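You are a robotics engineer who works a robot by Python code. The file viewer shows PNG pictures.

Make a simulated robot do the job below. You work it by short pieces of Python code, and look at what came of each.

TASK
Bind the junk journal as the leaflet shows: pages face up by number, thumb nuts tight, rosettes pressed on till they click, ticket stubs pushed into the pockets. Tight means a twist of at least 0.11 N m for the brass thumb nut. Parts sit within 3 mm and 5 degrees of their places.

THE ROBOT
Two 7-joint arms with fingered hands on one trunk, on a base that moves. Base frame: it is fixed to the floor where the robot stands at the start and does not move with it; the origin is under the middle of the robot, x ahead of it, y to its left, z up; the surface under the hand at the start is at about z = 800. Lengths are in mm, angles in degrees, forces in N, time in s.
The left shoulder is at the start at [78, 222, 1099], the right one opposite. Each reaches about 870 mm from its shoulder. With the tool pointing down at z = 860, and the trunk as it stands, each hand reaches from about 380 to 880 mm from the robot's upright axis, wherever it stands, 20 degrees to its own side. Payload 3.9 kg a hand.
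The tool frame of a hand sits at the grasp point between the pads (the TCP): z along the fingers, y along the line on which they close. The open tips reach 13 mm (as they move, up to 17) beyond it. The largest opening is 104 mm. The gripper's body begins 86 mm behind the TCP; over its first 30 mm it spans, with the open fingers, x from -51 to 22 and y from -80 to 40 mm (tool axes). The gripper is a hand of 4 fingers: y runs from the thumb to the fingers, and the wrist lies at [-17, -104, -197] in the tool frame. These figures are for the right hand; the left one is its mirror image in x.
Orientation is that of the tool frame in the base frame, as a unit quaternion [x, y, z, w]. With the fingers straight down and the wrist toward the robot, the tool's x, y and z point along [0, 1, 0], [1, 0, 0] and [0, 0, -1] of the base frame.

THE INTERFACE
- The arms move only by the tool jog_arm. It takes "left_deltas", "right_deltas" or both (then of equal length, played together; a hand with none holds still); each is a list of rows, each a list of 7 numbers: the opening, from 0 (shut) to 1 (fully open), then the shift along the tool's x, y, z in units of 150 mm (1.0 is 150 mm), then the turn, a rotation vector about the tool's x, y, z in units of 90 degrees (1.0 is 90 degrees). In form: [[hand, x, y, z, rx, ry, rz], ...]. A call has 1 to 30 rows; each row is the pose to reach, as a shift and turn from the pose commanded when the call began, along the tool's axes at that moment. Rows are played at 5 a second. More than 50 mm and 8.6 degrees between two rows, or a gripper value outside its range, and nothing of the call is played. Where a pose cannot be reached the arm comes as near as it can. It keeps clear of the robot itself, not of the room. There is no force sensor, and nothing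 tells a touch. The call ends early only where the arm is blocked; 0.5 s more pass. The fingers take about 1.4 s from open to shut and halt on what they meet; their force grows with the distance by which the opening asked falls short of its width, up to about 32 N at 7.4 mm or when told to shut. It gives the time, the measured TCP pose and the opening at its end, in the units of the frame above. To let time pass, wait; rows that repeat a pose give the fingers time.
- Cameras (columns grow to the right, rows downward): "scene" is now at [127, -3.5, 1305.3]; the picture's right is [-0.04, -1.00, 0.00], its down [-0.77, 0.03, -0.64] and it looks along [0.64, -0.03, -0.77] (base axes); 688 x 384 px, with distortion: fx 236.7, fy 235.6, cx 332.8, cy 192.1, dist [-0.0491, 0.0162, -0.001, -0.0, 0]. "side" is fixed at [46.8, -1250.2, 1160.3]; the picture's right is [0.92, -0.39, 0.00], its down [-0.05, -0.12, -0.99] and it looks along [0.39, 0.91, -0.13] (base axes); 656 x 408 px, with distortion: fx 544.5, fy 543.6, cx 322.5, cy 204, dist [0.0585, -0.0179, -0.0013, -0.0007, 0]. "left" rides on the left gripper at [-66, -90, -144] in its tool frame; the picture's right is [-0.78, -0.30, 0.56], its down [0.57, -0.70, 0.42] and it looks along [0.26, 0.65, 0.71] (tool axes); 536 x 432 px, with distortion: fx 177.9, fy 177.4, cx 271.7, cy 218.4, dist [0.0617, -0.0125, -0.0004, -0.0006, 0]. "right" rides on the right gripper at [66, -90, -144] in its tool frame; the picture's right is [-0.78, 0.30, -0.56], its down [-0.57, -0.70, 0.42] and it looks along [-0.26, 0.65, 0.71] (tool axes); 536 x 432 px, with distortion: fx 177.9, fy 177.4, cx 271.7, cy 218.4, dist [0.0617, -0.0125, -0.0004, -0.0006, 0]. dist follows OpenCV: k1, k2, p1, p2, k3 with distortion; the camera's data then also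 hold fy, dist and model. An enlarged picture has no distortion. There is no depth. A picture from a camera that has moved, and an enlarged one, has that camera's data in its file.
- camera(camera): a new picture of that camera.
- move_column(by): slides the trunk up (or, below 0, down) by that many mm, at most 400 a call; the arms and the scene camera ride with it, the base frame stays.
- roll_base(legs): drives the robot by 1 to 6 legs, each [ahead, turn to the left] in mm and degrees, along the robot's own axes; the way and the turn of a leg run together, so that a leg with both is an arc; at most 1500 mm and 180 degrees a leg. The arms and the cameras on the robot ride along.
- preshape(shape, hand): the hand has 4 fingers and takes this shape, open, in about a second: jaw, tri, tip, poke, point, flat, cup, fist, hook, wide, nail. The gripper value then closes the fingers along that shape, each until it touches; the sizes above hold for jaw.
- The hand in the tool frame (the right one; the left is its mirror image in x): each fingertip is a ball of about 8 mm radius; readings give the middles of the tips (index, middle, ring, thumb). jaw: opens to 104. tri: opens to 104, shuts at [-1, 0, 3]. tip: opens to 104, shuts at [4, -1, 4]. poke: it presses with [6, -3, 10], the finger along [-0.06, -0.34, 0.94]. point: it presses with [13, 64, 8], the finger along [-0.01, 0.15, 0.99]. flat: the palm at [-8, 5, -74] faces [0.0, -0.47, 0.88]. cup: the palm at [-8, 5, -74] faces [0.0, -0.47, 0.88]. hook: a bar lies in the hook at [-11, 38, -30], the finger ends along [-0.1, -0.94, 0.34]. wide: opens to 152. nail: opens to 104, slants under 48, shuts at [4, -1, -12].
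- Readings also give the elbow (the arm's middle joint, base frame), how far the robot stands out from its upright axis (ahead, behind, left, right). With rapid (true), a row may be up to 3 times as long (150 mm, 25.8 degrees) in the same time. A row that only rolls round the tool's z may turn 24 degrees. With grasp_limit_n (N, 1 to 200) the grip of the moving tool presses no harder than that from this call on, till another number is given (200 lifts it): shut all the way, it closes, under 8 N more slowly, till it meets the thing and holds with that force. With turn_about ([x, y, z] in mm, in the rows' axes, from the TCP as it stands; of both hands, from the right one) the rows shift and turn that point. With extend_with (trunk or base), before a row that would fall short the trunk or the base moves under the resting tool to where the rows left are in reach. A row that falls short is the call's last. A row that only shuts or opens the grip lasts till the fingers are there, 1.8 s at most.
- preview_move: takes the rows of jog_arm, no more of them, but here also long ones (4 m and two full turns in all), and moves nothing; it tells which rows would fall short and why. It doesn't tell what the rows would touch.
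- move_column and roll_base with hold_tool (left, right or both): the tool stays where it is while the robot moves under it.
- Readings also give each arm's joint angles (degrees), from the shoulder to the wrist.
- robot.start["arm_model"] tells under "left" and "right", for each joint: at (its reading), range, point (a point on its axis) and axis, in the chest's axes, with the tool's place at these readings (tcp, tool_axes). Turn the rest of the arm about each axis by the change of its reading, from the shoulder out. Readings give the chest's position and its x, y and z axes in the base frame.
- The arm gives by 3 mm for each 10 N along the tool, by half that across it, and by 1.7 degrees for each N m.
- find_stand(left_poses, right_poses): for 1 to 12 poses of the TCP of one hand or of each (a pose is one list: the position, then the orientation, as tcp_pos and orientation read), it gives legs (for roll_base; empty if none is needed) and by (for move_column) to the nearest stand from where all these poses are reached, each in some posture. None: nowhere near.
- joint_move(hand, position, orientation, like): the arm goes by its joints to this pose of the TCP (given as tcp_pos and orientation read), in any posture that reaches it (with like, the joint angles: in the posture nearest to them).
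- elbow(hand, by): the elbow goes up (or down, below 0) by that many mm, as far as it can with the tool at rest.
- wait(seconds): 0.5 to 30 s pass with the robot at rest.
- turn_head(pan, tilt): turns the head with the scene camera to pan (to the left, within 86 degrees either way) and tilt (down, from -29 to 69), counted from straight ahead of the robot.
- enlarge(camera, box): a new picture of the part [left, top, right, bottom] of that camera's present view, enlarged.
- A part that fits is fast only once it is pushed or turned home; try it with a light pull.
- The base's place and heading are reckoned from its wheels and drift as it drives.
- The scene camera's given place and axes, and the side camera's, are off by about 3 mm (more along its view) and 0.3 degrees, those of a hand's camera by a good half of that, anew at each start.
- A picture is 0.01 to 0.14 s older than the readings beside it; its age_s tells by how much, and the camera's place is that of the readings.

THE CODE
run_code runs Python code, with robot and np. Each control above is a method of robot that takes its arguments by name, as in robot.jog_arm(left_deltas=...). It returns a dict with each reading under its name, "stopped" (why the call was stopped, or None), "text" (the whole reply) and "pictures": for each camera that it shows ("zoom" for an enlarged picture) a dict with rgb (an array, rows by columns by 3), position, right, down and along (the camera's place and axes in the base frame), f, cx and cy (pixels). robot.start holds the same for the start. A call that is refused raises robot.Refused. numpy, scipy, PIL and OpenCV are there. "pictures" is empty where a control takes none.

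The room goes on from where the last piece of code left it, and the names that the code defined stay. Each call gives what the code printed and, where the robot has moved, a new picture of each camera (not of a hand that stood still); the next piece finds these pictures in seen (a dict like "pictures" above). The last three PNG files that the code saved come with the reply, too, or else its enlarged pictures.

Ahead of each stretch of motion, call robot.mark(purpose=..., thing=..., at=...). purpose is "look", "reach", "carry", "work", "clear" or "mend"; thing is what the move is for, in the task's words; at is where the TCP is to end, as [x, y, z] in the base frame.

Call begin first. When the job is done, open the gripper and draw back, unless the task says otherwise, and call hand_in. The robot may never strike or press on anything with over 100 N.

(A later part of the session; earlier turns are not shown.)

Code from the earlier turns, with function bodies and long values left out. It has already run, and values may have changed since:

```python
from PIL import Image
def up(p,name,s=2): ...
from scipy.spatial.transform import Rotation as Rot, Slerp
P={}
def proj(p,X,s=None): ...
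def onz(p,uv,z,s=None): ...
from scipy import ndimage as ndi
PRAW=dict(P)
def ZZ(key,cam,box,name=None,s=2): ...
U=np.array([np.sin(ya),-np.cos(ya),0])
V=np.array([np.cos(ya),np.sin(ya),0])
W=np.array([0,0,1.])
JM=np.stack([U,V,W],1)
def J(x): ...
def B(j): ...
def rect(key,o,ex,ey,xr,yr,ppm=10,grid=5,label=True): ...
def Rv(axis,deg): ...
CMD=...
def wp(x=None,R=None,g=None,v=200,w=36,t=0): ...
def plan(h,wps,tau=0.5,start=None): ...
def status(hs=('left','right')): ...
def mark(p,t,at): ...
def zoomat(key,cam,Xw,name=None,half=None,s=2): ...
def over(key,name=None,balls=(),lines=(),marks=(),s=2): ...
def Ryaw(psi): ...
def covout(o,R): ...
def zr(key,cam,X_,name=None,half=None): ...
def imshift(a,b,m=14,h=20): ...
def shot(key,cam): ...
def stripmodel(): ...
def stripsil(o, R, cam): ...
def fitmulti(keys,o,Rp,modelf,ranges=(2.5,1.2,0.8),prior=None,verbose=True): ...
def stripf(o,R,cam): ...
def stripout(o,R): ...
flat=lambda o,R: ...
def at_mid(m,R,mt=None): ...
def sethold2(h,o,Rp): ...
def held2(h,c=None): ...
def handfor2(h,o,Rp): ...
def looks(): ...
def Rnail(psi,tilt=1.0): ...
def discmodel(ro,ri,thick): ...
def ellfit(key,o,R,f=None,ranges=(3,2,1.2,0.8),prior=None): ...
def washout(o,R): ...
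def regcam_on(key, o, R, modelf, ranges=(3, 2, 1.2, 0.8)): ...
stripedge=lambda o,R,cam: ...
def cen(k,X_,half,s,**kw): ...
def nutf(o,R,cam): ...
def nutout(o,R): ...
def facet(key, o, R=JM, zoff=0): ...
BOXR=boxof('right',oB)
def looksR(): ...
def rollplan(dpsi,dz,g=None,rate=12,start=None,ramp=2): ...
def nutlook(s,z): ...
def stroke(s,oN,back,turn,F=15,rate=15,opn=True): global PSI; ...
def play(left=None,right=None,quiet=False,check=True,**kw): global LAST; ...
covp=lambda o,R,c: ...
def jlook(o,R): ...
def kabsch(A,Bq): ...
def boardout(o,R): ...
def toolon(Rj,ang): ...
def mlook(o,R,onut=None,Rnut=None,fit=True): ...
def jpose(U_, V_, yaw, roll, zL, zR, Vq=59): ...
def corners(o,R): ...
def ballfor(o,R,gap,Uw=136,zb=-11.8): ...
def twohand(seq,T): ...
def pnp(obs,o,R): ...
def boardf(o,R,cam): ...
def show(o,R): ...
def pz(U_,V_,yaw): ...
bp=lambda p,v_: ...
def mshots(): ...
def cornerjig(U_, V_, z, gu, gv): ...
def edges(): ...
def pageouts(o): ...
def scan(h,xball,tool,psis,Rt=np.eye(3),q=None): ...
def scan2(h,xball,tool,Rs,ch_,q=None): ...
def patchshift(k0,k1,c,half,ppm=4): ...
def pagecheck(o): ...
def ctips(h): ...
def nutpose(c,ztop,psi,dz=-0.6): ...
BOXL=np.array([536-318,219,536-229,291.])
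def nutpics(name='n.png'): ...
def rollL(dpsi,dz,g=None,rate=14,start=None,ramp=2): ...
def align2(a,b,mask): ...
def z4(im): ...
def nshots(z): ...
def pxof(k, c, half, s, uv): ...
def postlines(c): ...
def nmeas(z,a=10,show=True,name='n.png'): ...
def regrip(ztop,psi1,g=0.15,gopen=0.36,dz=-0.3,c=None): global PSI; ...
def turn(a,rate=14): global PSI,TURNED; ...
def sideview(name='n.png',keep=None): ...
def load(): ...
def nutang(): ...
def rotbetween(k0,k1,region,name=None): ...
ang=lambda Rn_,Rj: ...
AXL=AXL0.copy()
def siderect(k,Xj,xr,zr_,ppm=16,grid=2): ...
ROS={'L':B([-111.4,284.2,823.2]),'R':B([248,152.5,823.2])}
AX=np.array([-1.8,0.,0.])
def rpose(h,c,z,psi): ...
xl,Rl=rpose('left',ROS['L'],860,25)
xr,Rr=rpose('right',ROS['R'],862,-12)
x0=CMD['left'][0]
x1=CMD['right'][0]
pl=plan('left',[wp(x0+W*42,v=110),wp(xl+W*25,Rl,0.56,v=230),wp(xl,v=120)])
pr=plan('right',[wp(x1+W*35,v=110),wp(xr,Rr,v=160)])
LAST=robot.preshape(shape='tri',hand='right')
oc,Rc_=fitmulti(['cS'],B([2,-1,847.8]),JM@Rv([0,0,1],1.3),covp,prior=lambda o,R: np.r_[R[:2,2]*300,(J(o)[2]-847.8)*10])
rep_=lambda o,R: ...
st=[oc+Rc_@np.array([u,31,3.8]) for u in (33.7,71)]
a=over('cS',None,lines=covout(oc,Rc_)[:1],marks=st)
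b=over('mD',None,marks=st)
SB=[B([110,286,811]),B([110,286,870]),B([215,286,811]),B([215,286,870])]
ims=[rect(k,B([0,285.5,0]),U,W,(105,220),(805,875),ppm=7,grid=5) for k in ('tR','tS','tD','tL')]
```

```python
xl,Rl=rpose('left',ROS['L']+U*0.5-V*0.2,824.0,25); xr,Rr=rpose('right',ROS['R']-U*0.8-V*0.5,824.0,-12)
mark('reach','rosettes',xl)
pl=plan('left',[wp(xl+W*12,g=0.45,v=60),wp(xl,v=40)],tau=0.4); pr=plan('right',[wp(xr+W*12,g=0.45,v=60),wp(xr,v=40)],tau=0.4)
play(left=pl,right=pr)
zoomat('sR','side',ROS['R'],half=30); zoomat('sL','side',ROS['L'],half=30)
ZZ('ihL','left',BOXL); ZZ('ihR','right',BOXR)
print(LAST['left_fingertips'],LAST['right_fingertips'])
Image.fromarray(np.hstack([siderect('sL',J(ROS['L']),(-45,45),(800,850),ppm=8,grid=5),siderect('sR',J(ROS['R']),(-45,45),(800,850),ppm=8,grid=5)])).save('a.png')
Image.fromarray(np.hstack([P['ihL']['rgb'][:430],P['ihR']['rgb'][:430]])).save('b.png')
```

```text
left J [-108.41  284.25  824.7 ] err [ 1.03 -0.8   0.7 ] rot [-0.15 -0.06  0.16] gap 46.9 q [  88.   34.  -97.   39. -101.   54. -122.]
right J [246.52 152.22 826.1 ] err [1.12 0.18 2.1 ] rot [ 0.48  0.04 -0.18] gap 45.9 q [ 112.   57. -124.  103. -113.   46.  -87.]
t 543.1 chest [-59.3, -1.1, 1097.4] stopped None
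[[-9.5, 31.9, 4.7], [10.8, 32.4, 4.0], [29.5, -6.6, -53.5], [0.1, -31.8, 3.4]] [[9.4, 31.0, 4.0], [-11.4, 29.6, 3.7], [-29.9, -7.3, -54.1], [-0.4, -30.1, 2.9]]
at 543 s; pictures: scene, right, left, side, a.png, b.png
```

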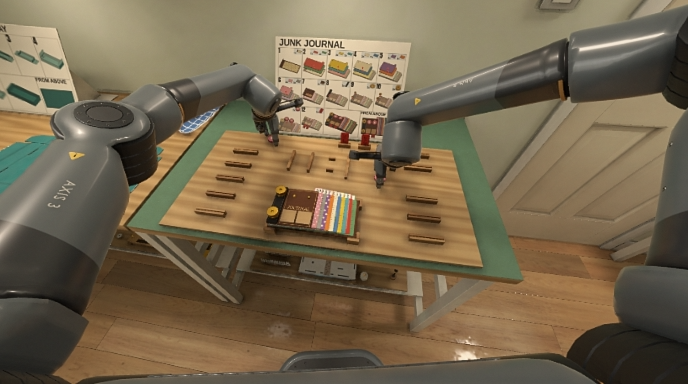

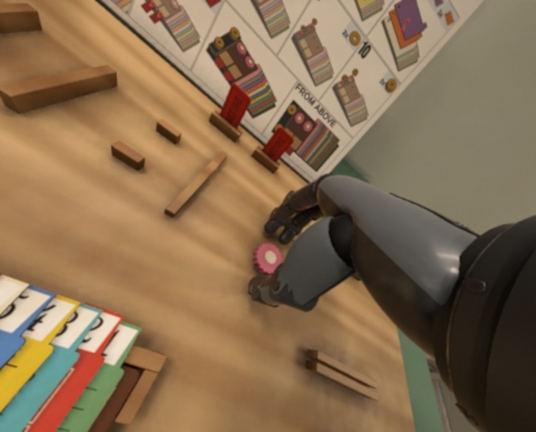

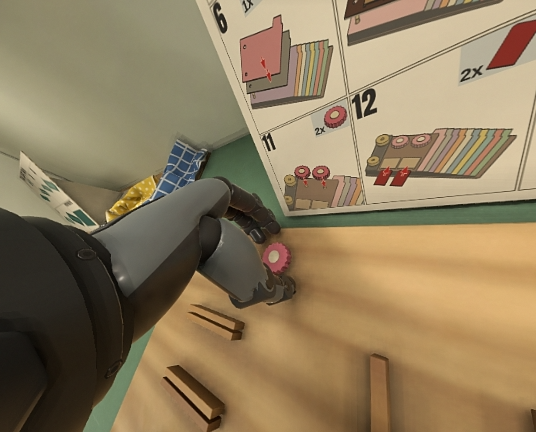

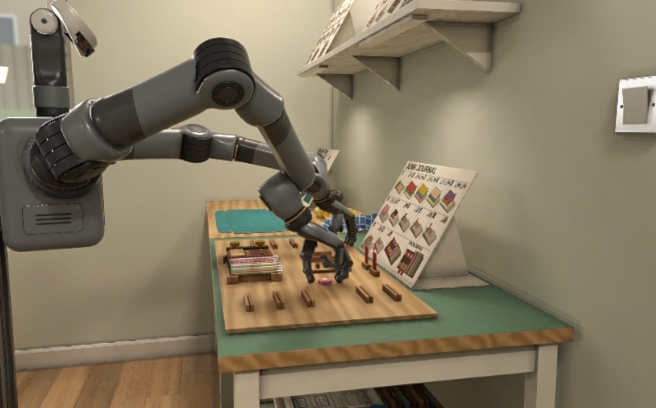

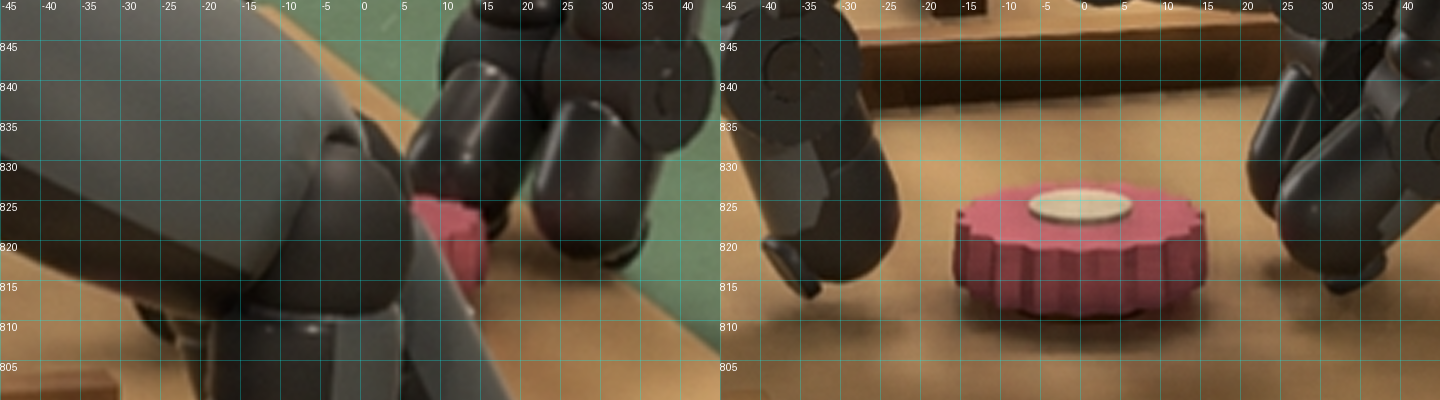

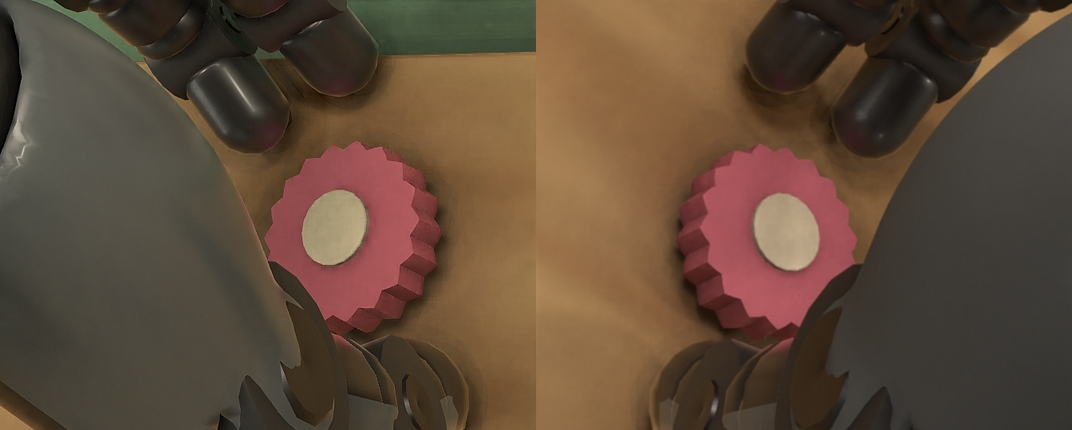

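```python
xl2=xl-W*0.6; xr2=xr-W*1.8
play(left=[(xl2,Rl,0.40)],right=[(xr2,Rr,0.40)],quiet=True)
play(left=[(xl2,Rl,0.18)],right=[(xr2,Rr,0.18)],grasp_limit_n=12)
print(LAST['left_fingertips'],LAST['right_fingertips'])
zoomat('sR','side',ROS['R'],half=30)
ZZ('ihL','left',BOXL); ZZ('ihR','right',BOXR)
Image.fromarray(siderect('sR',J(ROS['R']),(-45,45),(800,850),ppm=10,grid=5)).save('a.png')
Image.fromarray(np.hstack([P['ihL']['rgb'][:430],P['ihR']['rgb'][:430]])).save('b.png')
```

```text
left J [-109.21  284.2   824.5 ] err [ 0.23 -0.85  1.1 ] rot [-0.15 -0.06  0.16] gap 21.6 q [  88.   34.  -97.   39. -101.   53. -122.]
right J [246.46 152.51 824.2 ] err [1.06 0.48 2.  ] rot [ 0.48  0.04 -0.18] gap 20.4 q [ 112.   57. -124.  103. -113.   46.  -87.]
t 545.5 chest [-59.2, -1.1, 1097.4] stopped None
[[-9.0, 15.5, 2.7], [11.0, 15.6, 3.5], [30.0, -7.7, -62.1], [0.0, -17.9, 2.4]] [[8.4, 17.7, 4.3], [-11.2, 17.7, 4.3], [-30.0, -6.4, -60.0], [0.4, -19.2, 3.2]]
at 545 s; pictures: scene, right, left, side, a.png, b.png
```

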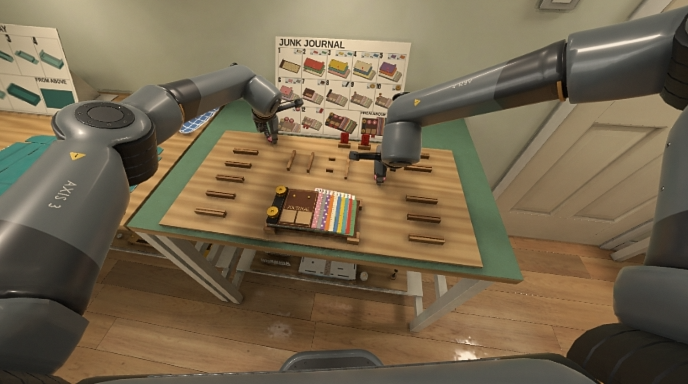

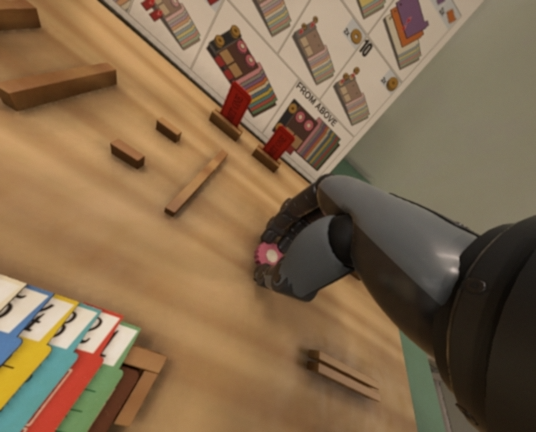

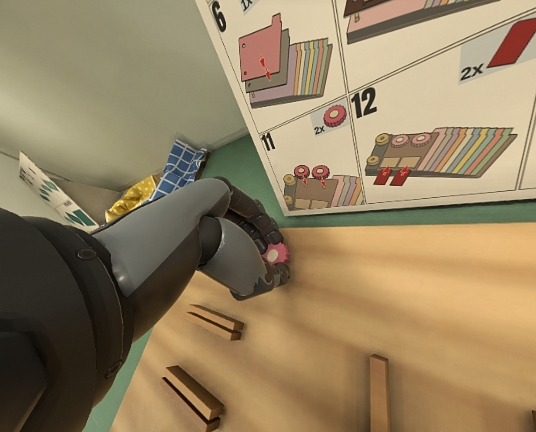

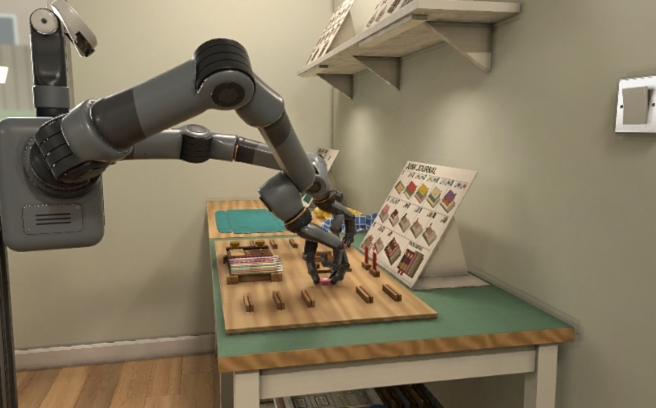

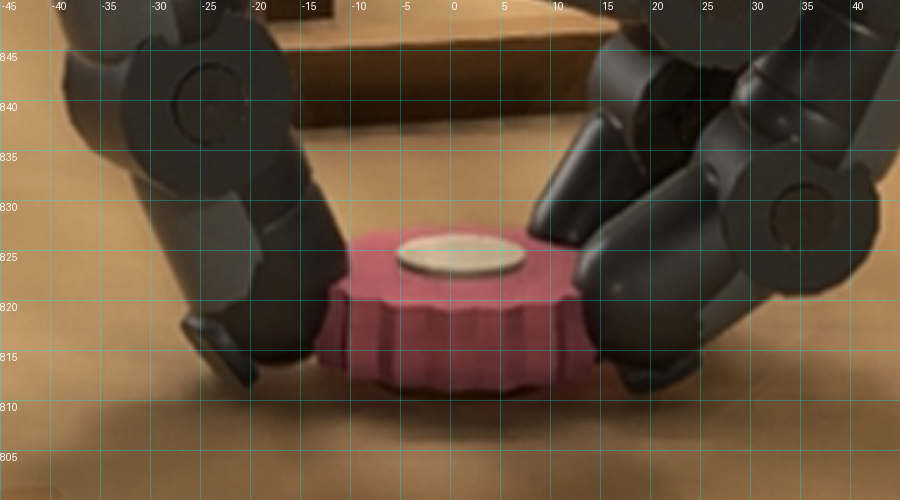

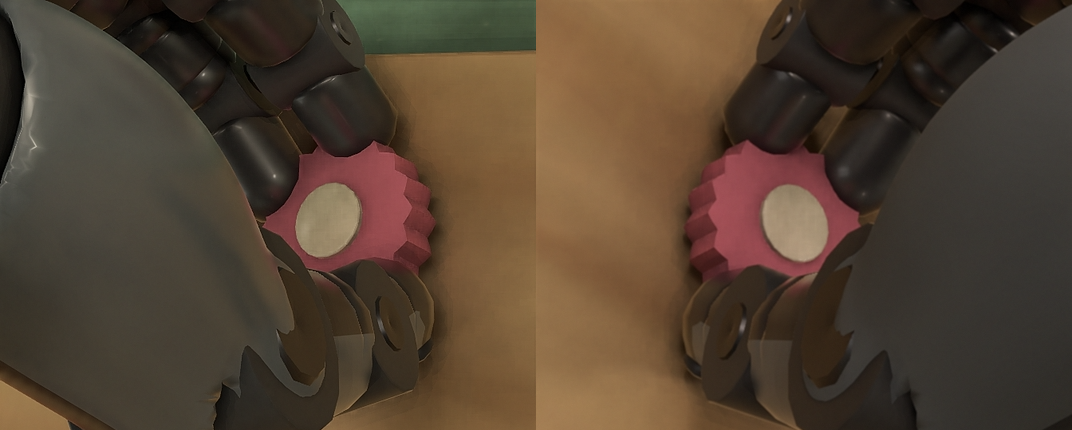

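```python
play(left=[(xl2,Rl,0.14)],right=[(xr2,Rr,0.14)],grasp_limit_n=12)
print(LAST['left_fingertips'],LAST['right_fingertips'])
zoomat('sR','side',ROS['R'],half=30)
ZZ('ihL0','left',BOXL); ZZ('ihR0','right',BOXR)
Image.fromarray(siderect('sR',J(ROS['R']),(-45,45),(800,850),ppm=10,grid=5)).save('a.png')
Image.fromarray(np.hstack([P['ihL0']['rgb'][:430],P['ihR0']['rgb'][:430]])).save('b.png')
```

```text
left J [-109.19  284.1   824.7 ] err [ 0.25 -0.95  1.3 ] rot [-0.15 -0.06  0.16] gap 20.0 q [  88.   34.  -97.   39. -101.   53. -122.]
right J [246.36 152.5  824.2 ] err [0.96 0.46 2.  ] rot [ 0.48  0.04 -0.18] gap 21.0 q [ 112.   57. -124.  103. -113.   46.  -87.]
t 546.1 chest [-59.3, -1.1, 1097.4] stopped None
[[-9.0, 15.5, 2.7], [11.0, 15.6, 3.5], [29.4, -4.8, -64.1], [0.0, -17.9, 2.4]] [[8.4, 17.7, 4.3], [-11.2, 17.7, 4.3], [-30.3, -5.2, -64.1], [-1.4, -17.4, 2.9]]
at 546 s; pictures: scene, side, a.png, b.png
```

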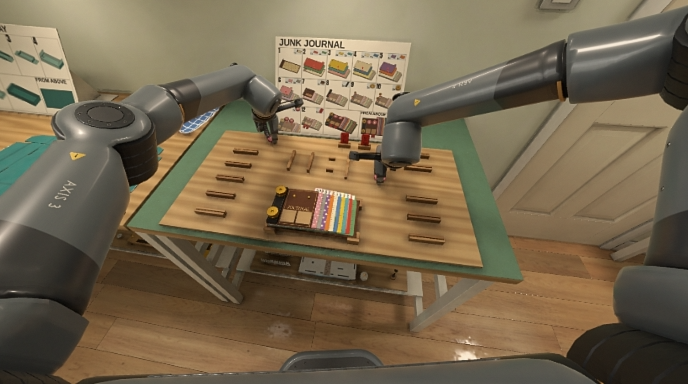

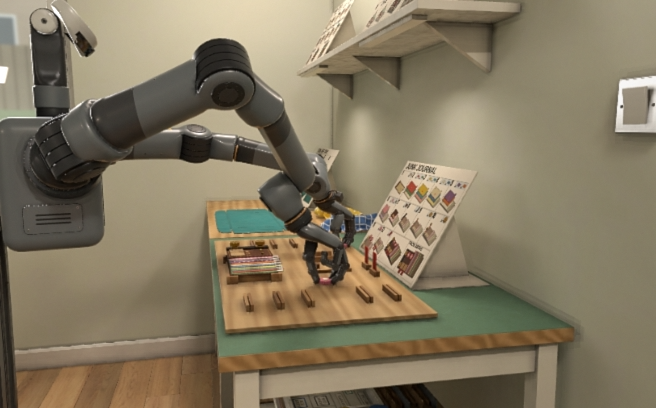

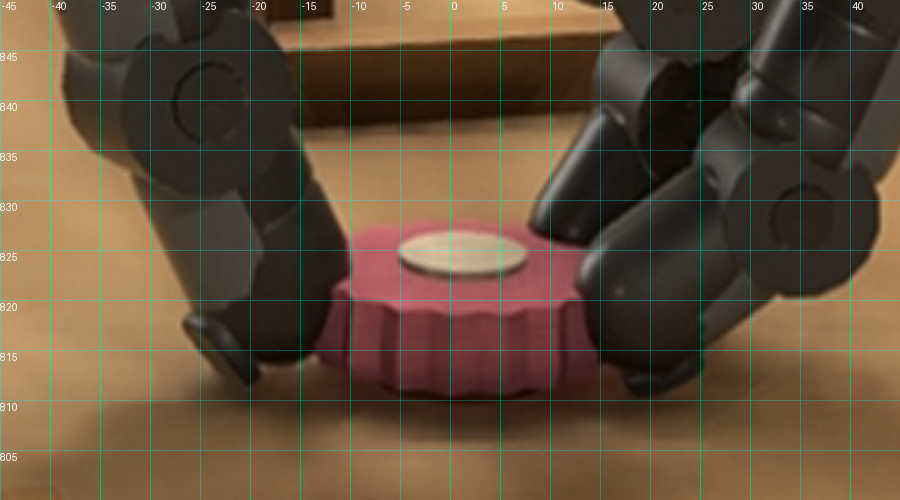

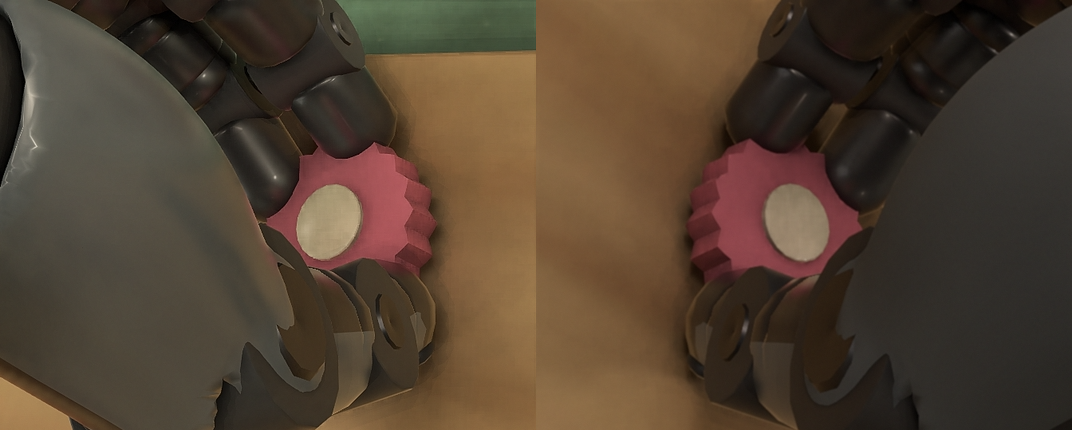

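```python
mark('carry','rosettes',B([34,31,870]))
play(left=plan('left',[wp(xl2+W*20,v=45)],tau=0.3),right=plan('right',[wp(xr2+W*20,v=45)],tau=0.3))
print(LAST['left_fingertips'],LAST['right_fingertips'])
zoomat('sR','side',ROS['R']+W*20,half=30); zoomat('sL','side',ROS['L']+W*20,half=30)
ZZ('ihL','left',BOXL); ZZ('ihR','right',BOXR)
Image.fromarray(np.hstack([siderect('sL',J(ROS['L']),(-40,40),(815,865),ppm=10,grid=5),siderect('sR',J(ROS['R']),(-40,40),(815,865),ppm=10,grid=5)])).save('a.png')
Image.fromarray(np.hstack([P['ihL']['rgb'][:430],P['ihR']['rgb'][:430]])).resize((1608,645),Image.LANCZOS).save('b.png')
```

```text
left J [-109.24  283.79  843.6 ] err [ 0.2  -1.27  0.2 ] rot [-0.15 -0.06  0.16] gap 20.0 q [  89.   35.  -97.   41. -100.   55. -122.]
right J [246.32 151.67 844.2 ] err [ 0.92 -0.37  2.  ] rot [ 0.47  0.2  -0.18] gap 21.1 q [ 114.   59. -124.  104. -110.   46.  -89.]
t 547.2 chest [-59.2, -1.2, 1097.4] stopped None
[[-9.0, 15.5, 2.7], [11.0, 15.6, 3.5], [29.4, -4.8, -64.1], [0.0, -17.9, 2.4]] [[8.4, 17.7, 4.3], [-11.2, 17.7, 4.3], [-30.3, -5.2, -64.1], [0.0, -17.9, 2.8]]
at 547 s; pictures: scene, right, left, side, a.png, b.png
```

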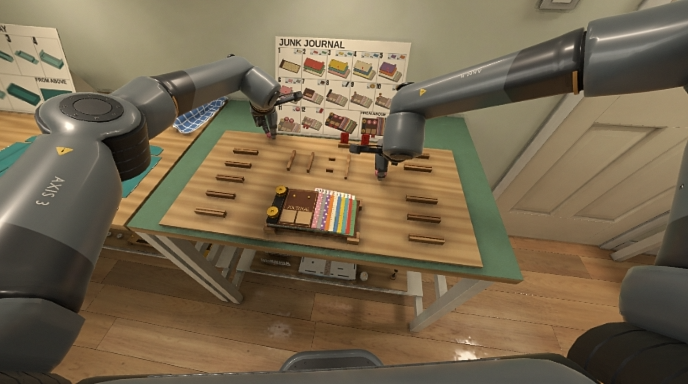

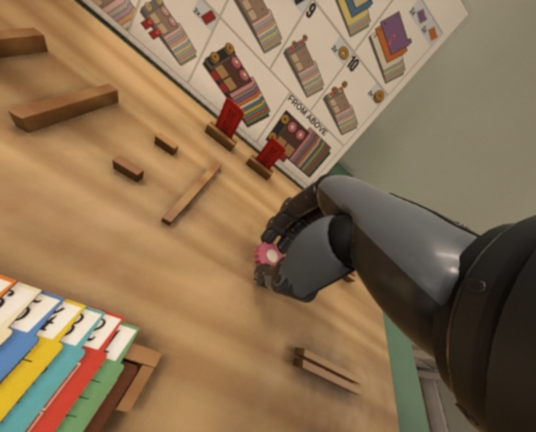

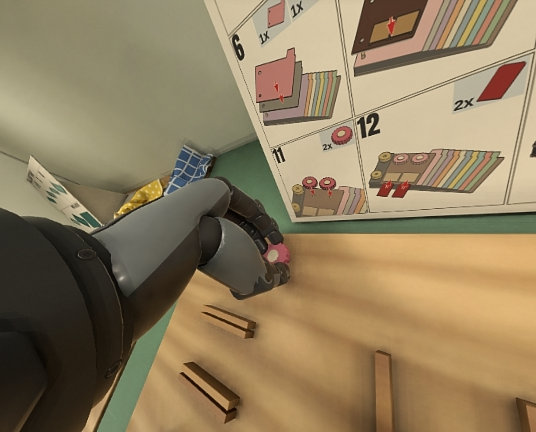

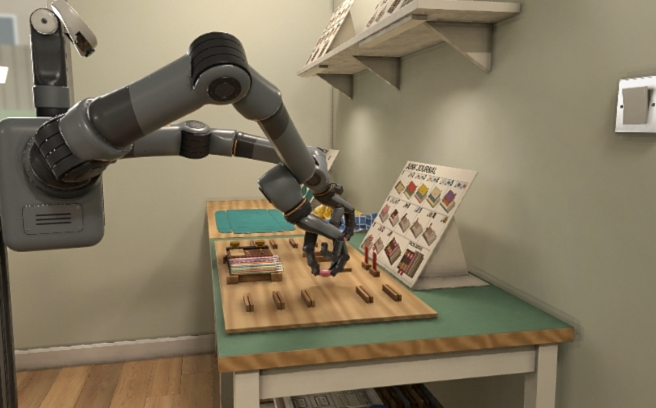

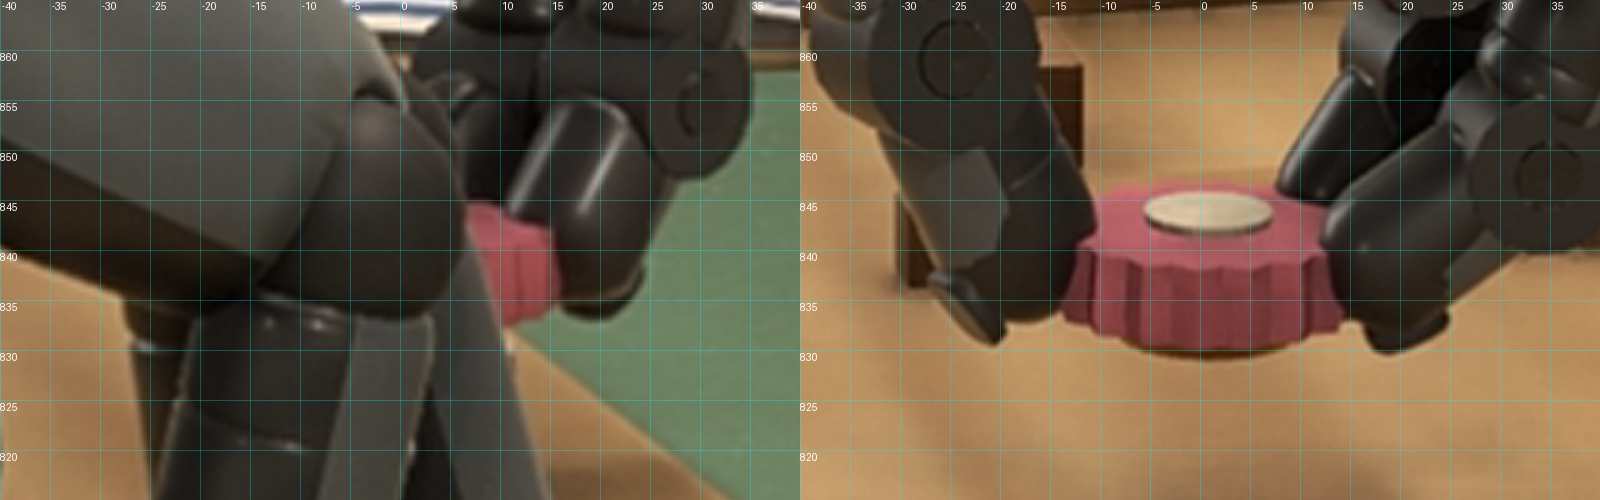

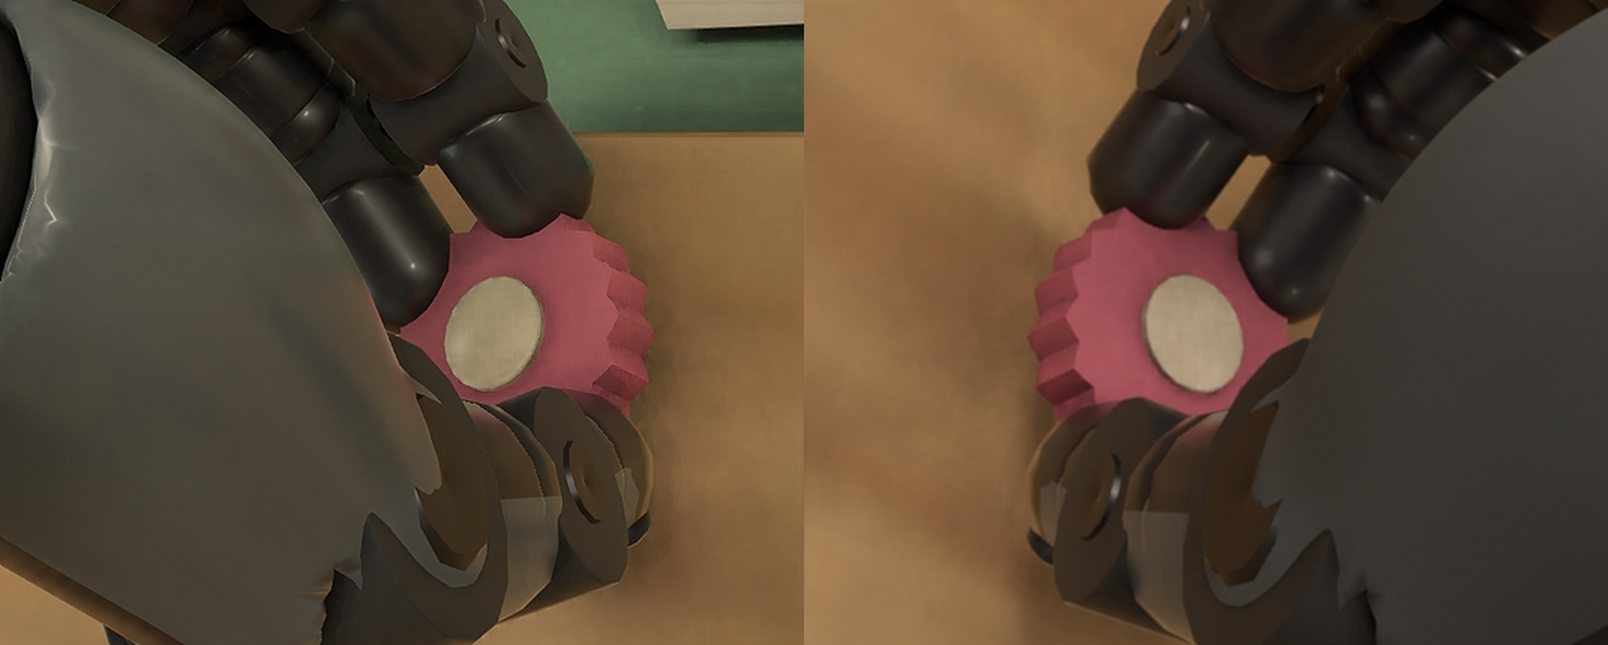

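```python
ST={'L':st[0].copy(),'R':st[1].copy()}
xh,Rh=rpose('left',ST['L'],867.5,-20)
mark('carry','left rosette',xh-W*8)
x0=CMD['left'][0]
mid=(x0+xh)/2
play(left=plan('left',[wp(x0+(xh-x0)*[0.2,0.2,0]+W*35,v=150),wp(xh+W*32+V*10,Rh,v=200),wp(xh+W*12,v=70),wp(xh,v=40)],tau=0.5))
def rshots(h,X_):
    zoomat('pD','side',X_); zoomat('pS','scene',X_); ZZ('pH',h,BOXL if h=='left' else BOXR)
    zoomat('pW',h,[X_,B([92,55,848]),B([92,-20,848]),B([20,-20,848]),B([34,55,848])])
rshots('left',ST['L']+W*8)
Image.fromarray(np.hstack([siderect('pD',J(ST['L']),(-32,32),(840,880),ppm=14,grid=2),cen('pS',ST['L']+W*8,280,2)])).save('a.png')
over('pW','b.png',marks=[ST['L'],ST['R']],lines=covout(oc,Rc_)[:1]); up(P['pH'],'c.png',2)
```

```text
left J [ 36.15  28.1  868.6 ] err [ 0.42 -2.35  1.1 ] rot [-0.24  0.08 -0.2 ] gap 19.9 q [ 100.   70. -101.  118. -112.   46. -118.]
t 550.6 chest [-59.3, -1.1, 1097.9] stopped None
at 551 s; pictures: scene, left, side, a.png, b.png, c.png
```

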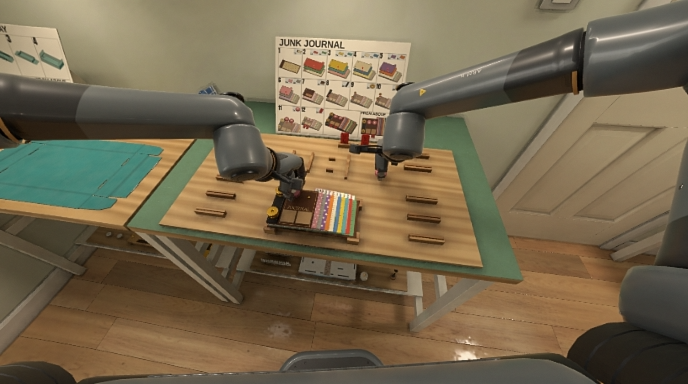

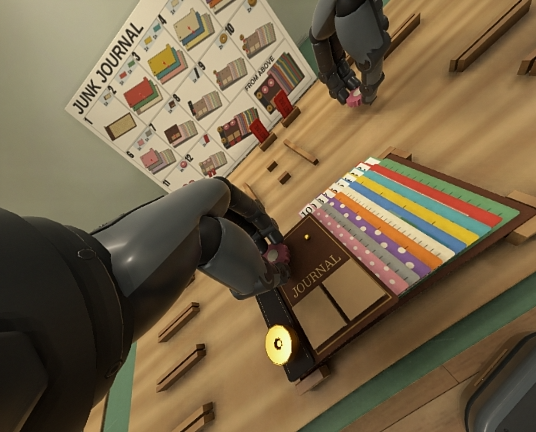

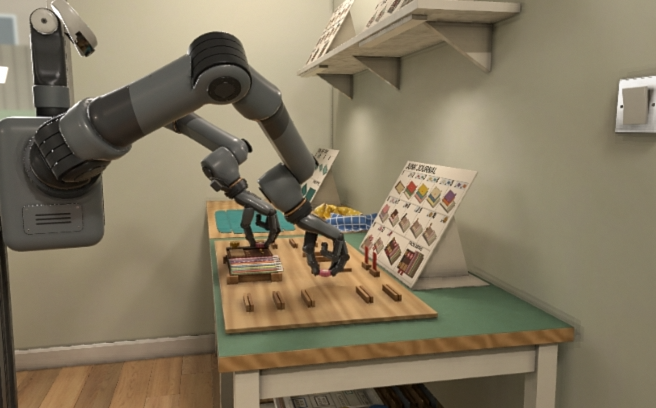

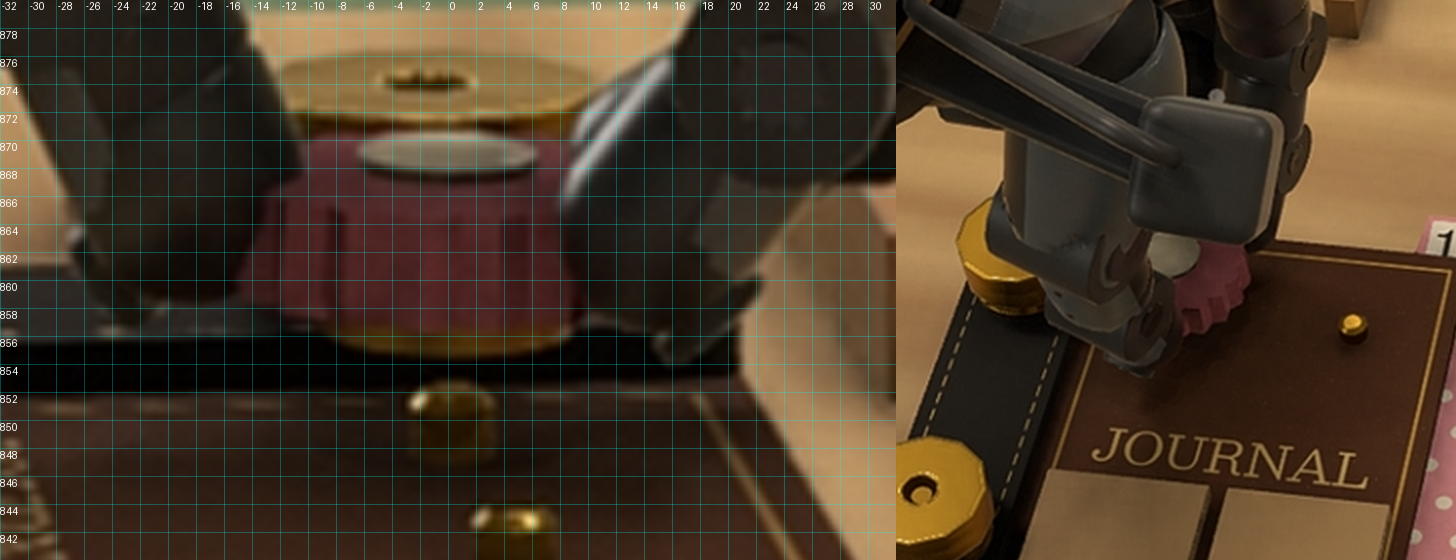

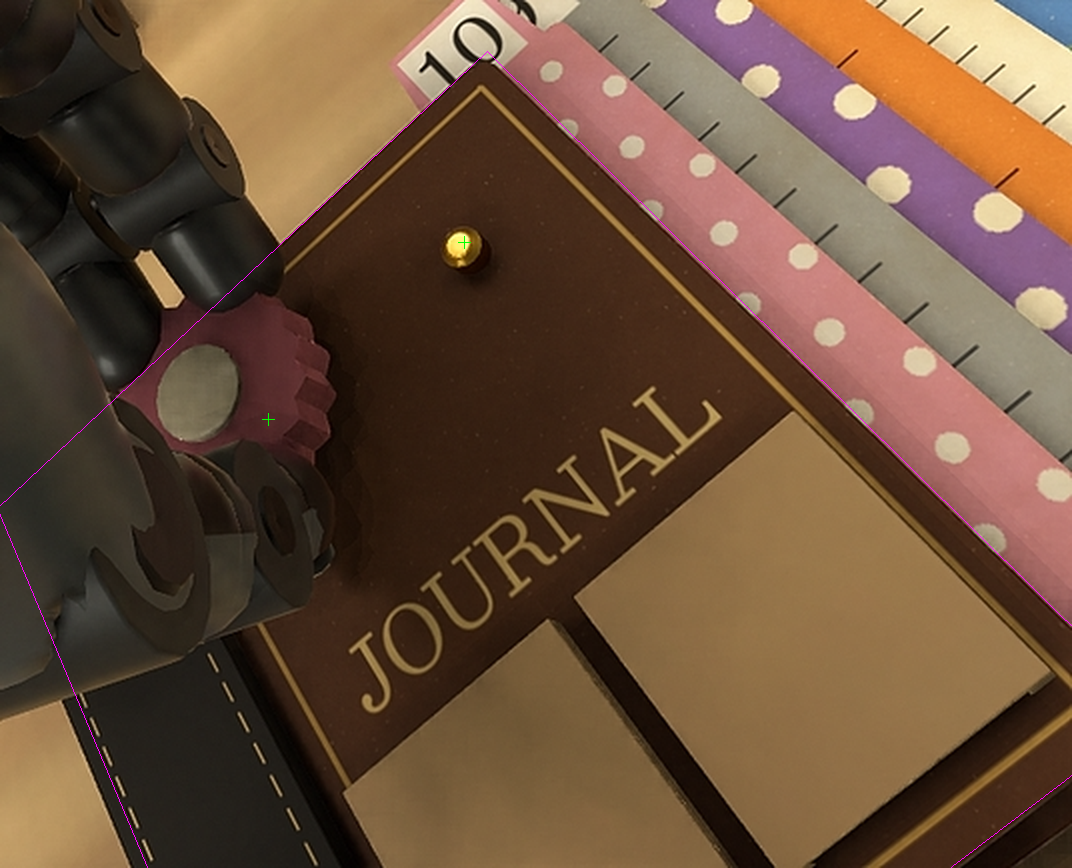

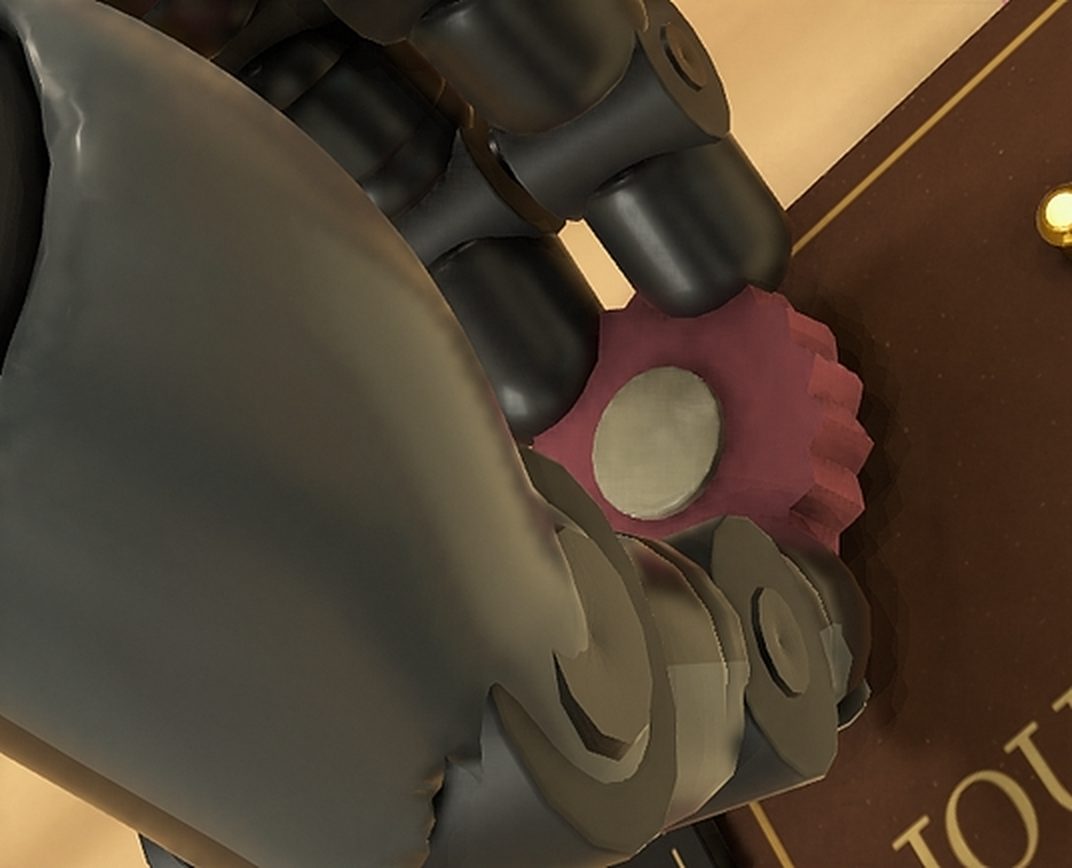

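```python
pz=lambda z: (lambda o,R: np.r_[R[:2,2]*300,(o[2]-z)*10])
btn=discmodel(6.5,0,0.0)
ocW,RcW=fitmulti(['pW'],oc,Rc_,covp,prior=pz(847.8)); rep_(ocW,RcW)
sR_=onz(P['pW'],(458.5,245),851.8,2); print('stud R seen',J(sR_),'model',J(ocW+RcW@[71,31,3.8]))
b0=onz(P['pW'],(198,393),869.0,2); bb,_=fitmulti(['pH'],b0,JM,btn,ranges=(1.0,0.6),prior=pz(869.0)); print('button',J(b0),J(bb),'studL',J(ocW+RcW@[33.7,31,3.8]))
print('scene',J(onz(P['pS'],proj(P['pS'],ST['L']+W*8,2)+np.array([1353-896,321])-280,851.8,2)))
Image.fromarray(np.hstack([rect('pS',B([0,0,869]),U,V,(14,54),(11,51),ppm=14,grid=2),rect('pS',B([0,0,851.8]),U,V,(51,91),(11,51),ppm=14,grid=2)])).save('a.png')
```

```text
fit [('pW', 69, 0.06)]
[  0.2   -0.89 847.8 ] [0.   0.   0.98]
stud R seen [ 70.45  31.41 851.8 ] model [ 70.66  31.33 851.6 ]
 fit [('pH', 36, 0.03)]
button [ 33.15  30.15 869.  ] [ 33.04  30.46 869.  ] studL [ 33.36  30.69 851.6 ]
scene [ 71.06  31.33 851.8 ]
at 551 s; pictures: a.png
```

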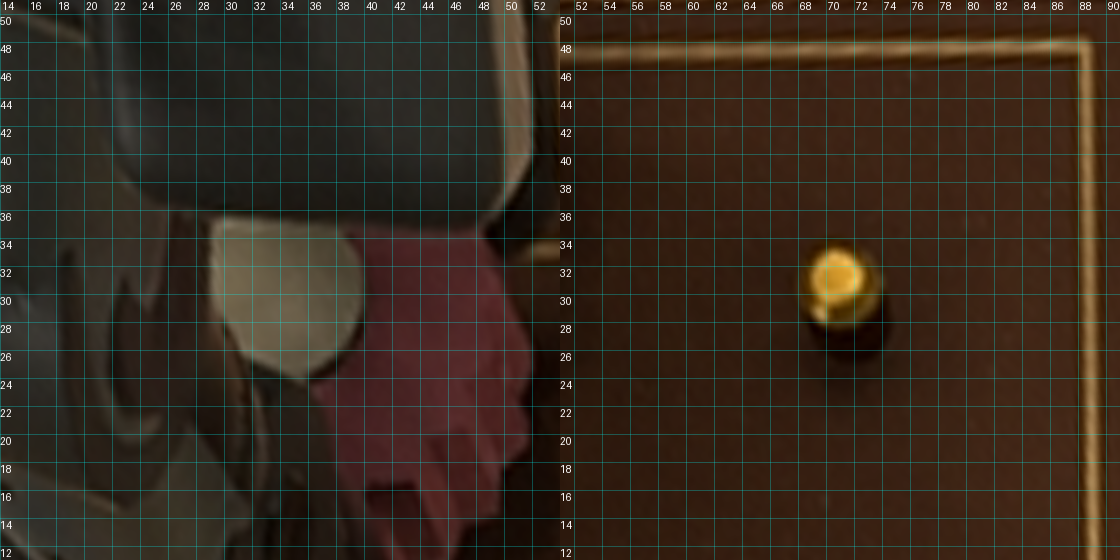

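```python
xh2=xh+U*0.2+V*0.2
mark('work','left rosette',xh2-W*11)
play(left=plan('left',[wp(xh2-W*3,v=15),wp(xh2-W*8.8,v=8)],tau=0.3))
def rlook(h,k):
    rshots(h,ST[k]+W*8); print(LAST[h+'_fingertips'])
    Image.fromarray(np.hstack([siderect('pD',J(ST[k]),(-32,32),(838,874),ppm=14,grid=2)[:504],cen('pH',ST[k]+W*9,252,2)])).save('a.png')
rlook('left','L')
```

```text
left J [ 35.42  30.3  859.5 ] err [-0.51 -0.34  0.8 ] rot [-0.16  0.16 -0.2 ] gap 19.9 q [  99.   70. -101.  118. -114.   45. -117.]
t 552.2 chest [-59.5, -1.1, 1097.9] stopped None
[[-9.0, 15.5, 2.7], [11.0, 15.6, 3.5], [29.4, -4.8, -64.1], [0.0, -17.9, 2.4]]
at 552 s; pictures: scene, left, side, a.png
```

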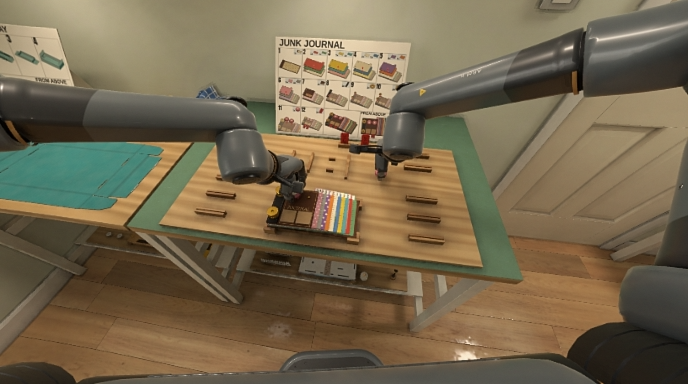

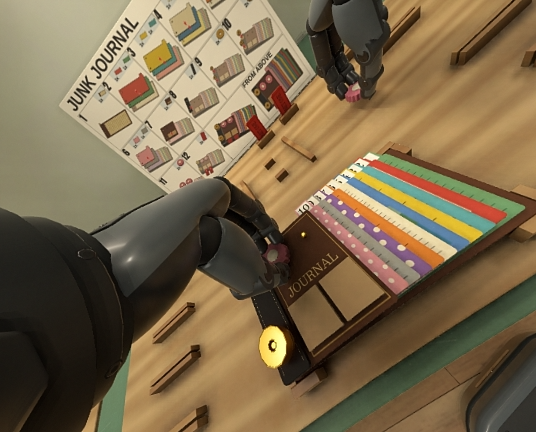

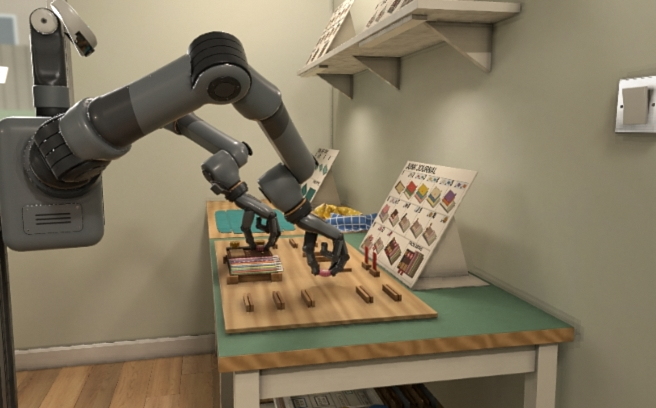

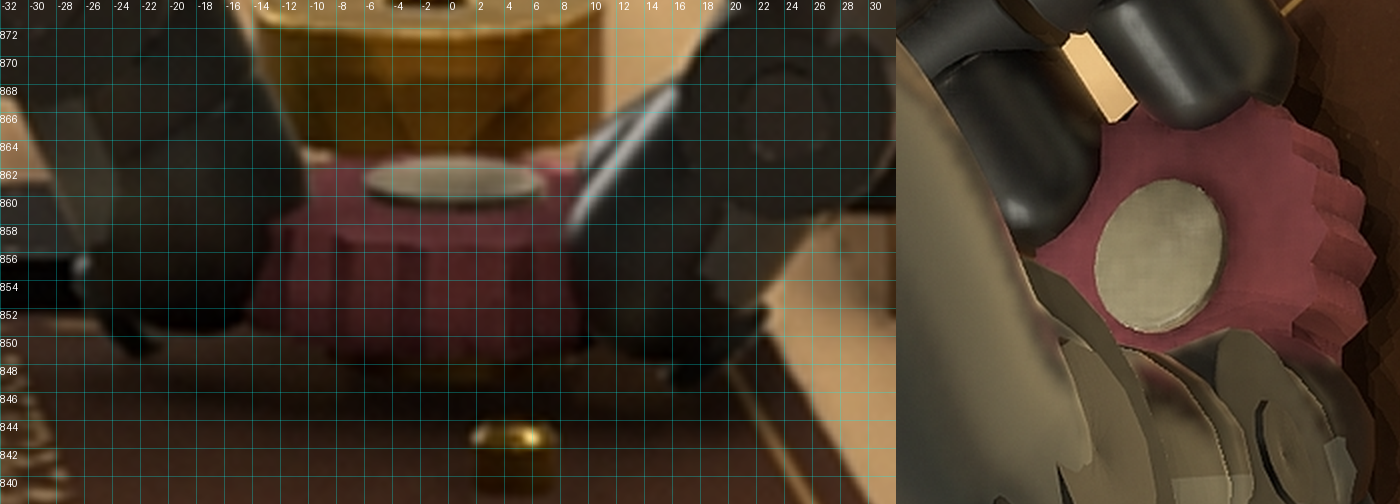

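```python
PRAW['pD1']=PRAW['pD']; P['pD1']=P['pD']; P['pH1']=P['pH']
play(left=plan('left',[wp(xh2-W*12.8,v=8)],tau=0.2))
rlook('left','L')
def btnz(key,k,z0):
    im=siderect(key,J(ST[k]),(-10,10),(z0-4,z0+4),ppm=20,grid=0).astype(float); g=im[...,1]; thr=(np.percentile(g[50:110,120:280],80)+np.percentile(g,30))/2
    lab,n=ndi.label(g>thr); m=lab==lab[80,200]; yy,xx=np.nonzero(m); return round(xx.mean()/20-10,2),round(z0+4-yy.mean()/20,2),round(np.ptp(yy)/20,2)
print(btnz('pD1','L',861),btnz('pD','L',861))
```

```text
left J [ 35.26  29.05 856.7 ] err [-0.68 -1.6   2.  ] rot [-0.08 -0.08 -0.2 ] gap 17.4 q [  99.   70. -101.  118. -114.   45. -117.]
t 553.3 chest [-60.0, 0.4, 1098.2] stopped None
[[-8.2, 14.1, 4.0], [10.4, 15.5, 4.2], [29.7, -4.1, -65.1], [-0.4, -16.7, 2.1]]
(np.float64(1.99), np.float64(861.65), np.float64(4.5)) (np.float64(0.52), np.float64(860.1), np.float64(2.9))
at 553 s; pictures: scene, left, side, a.png
```

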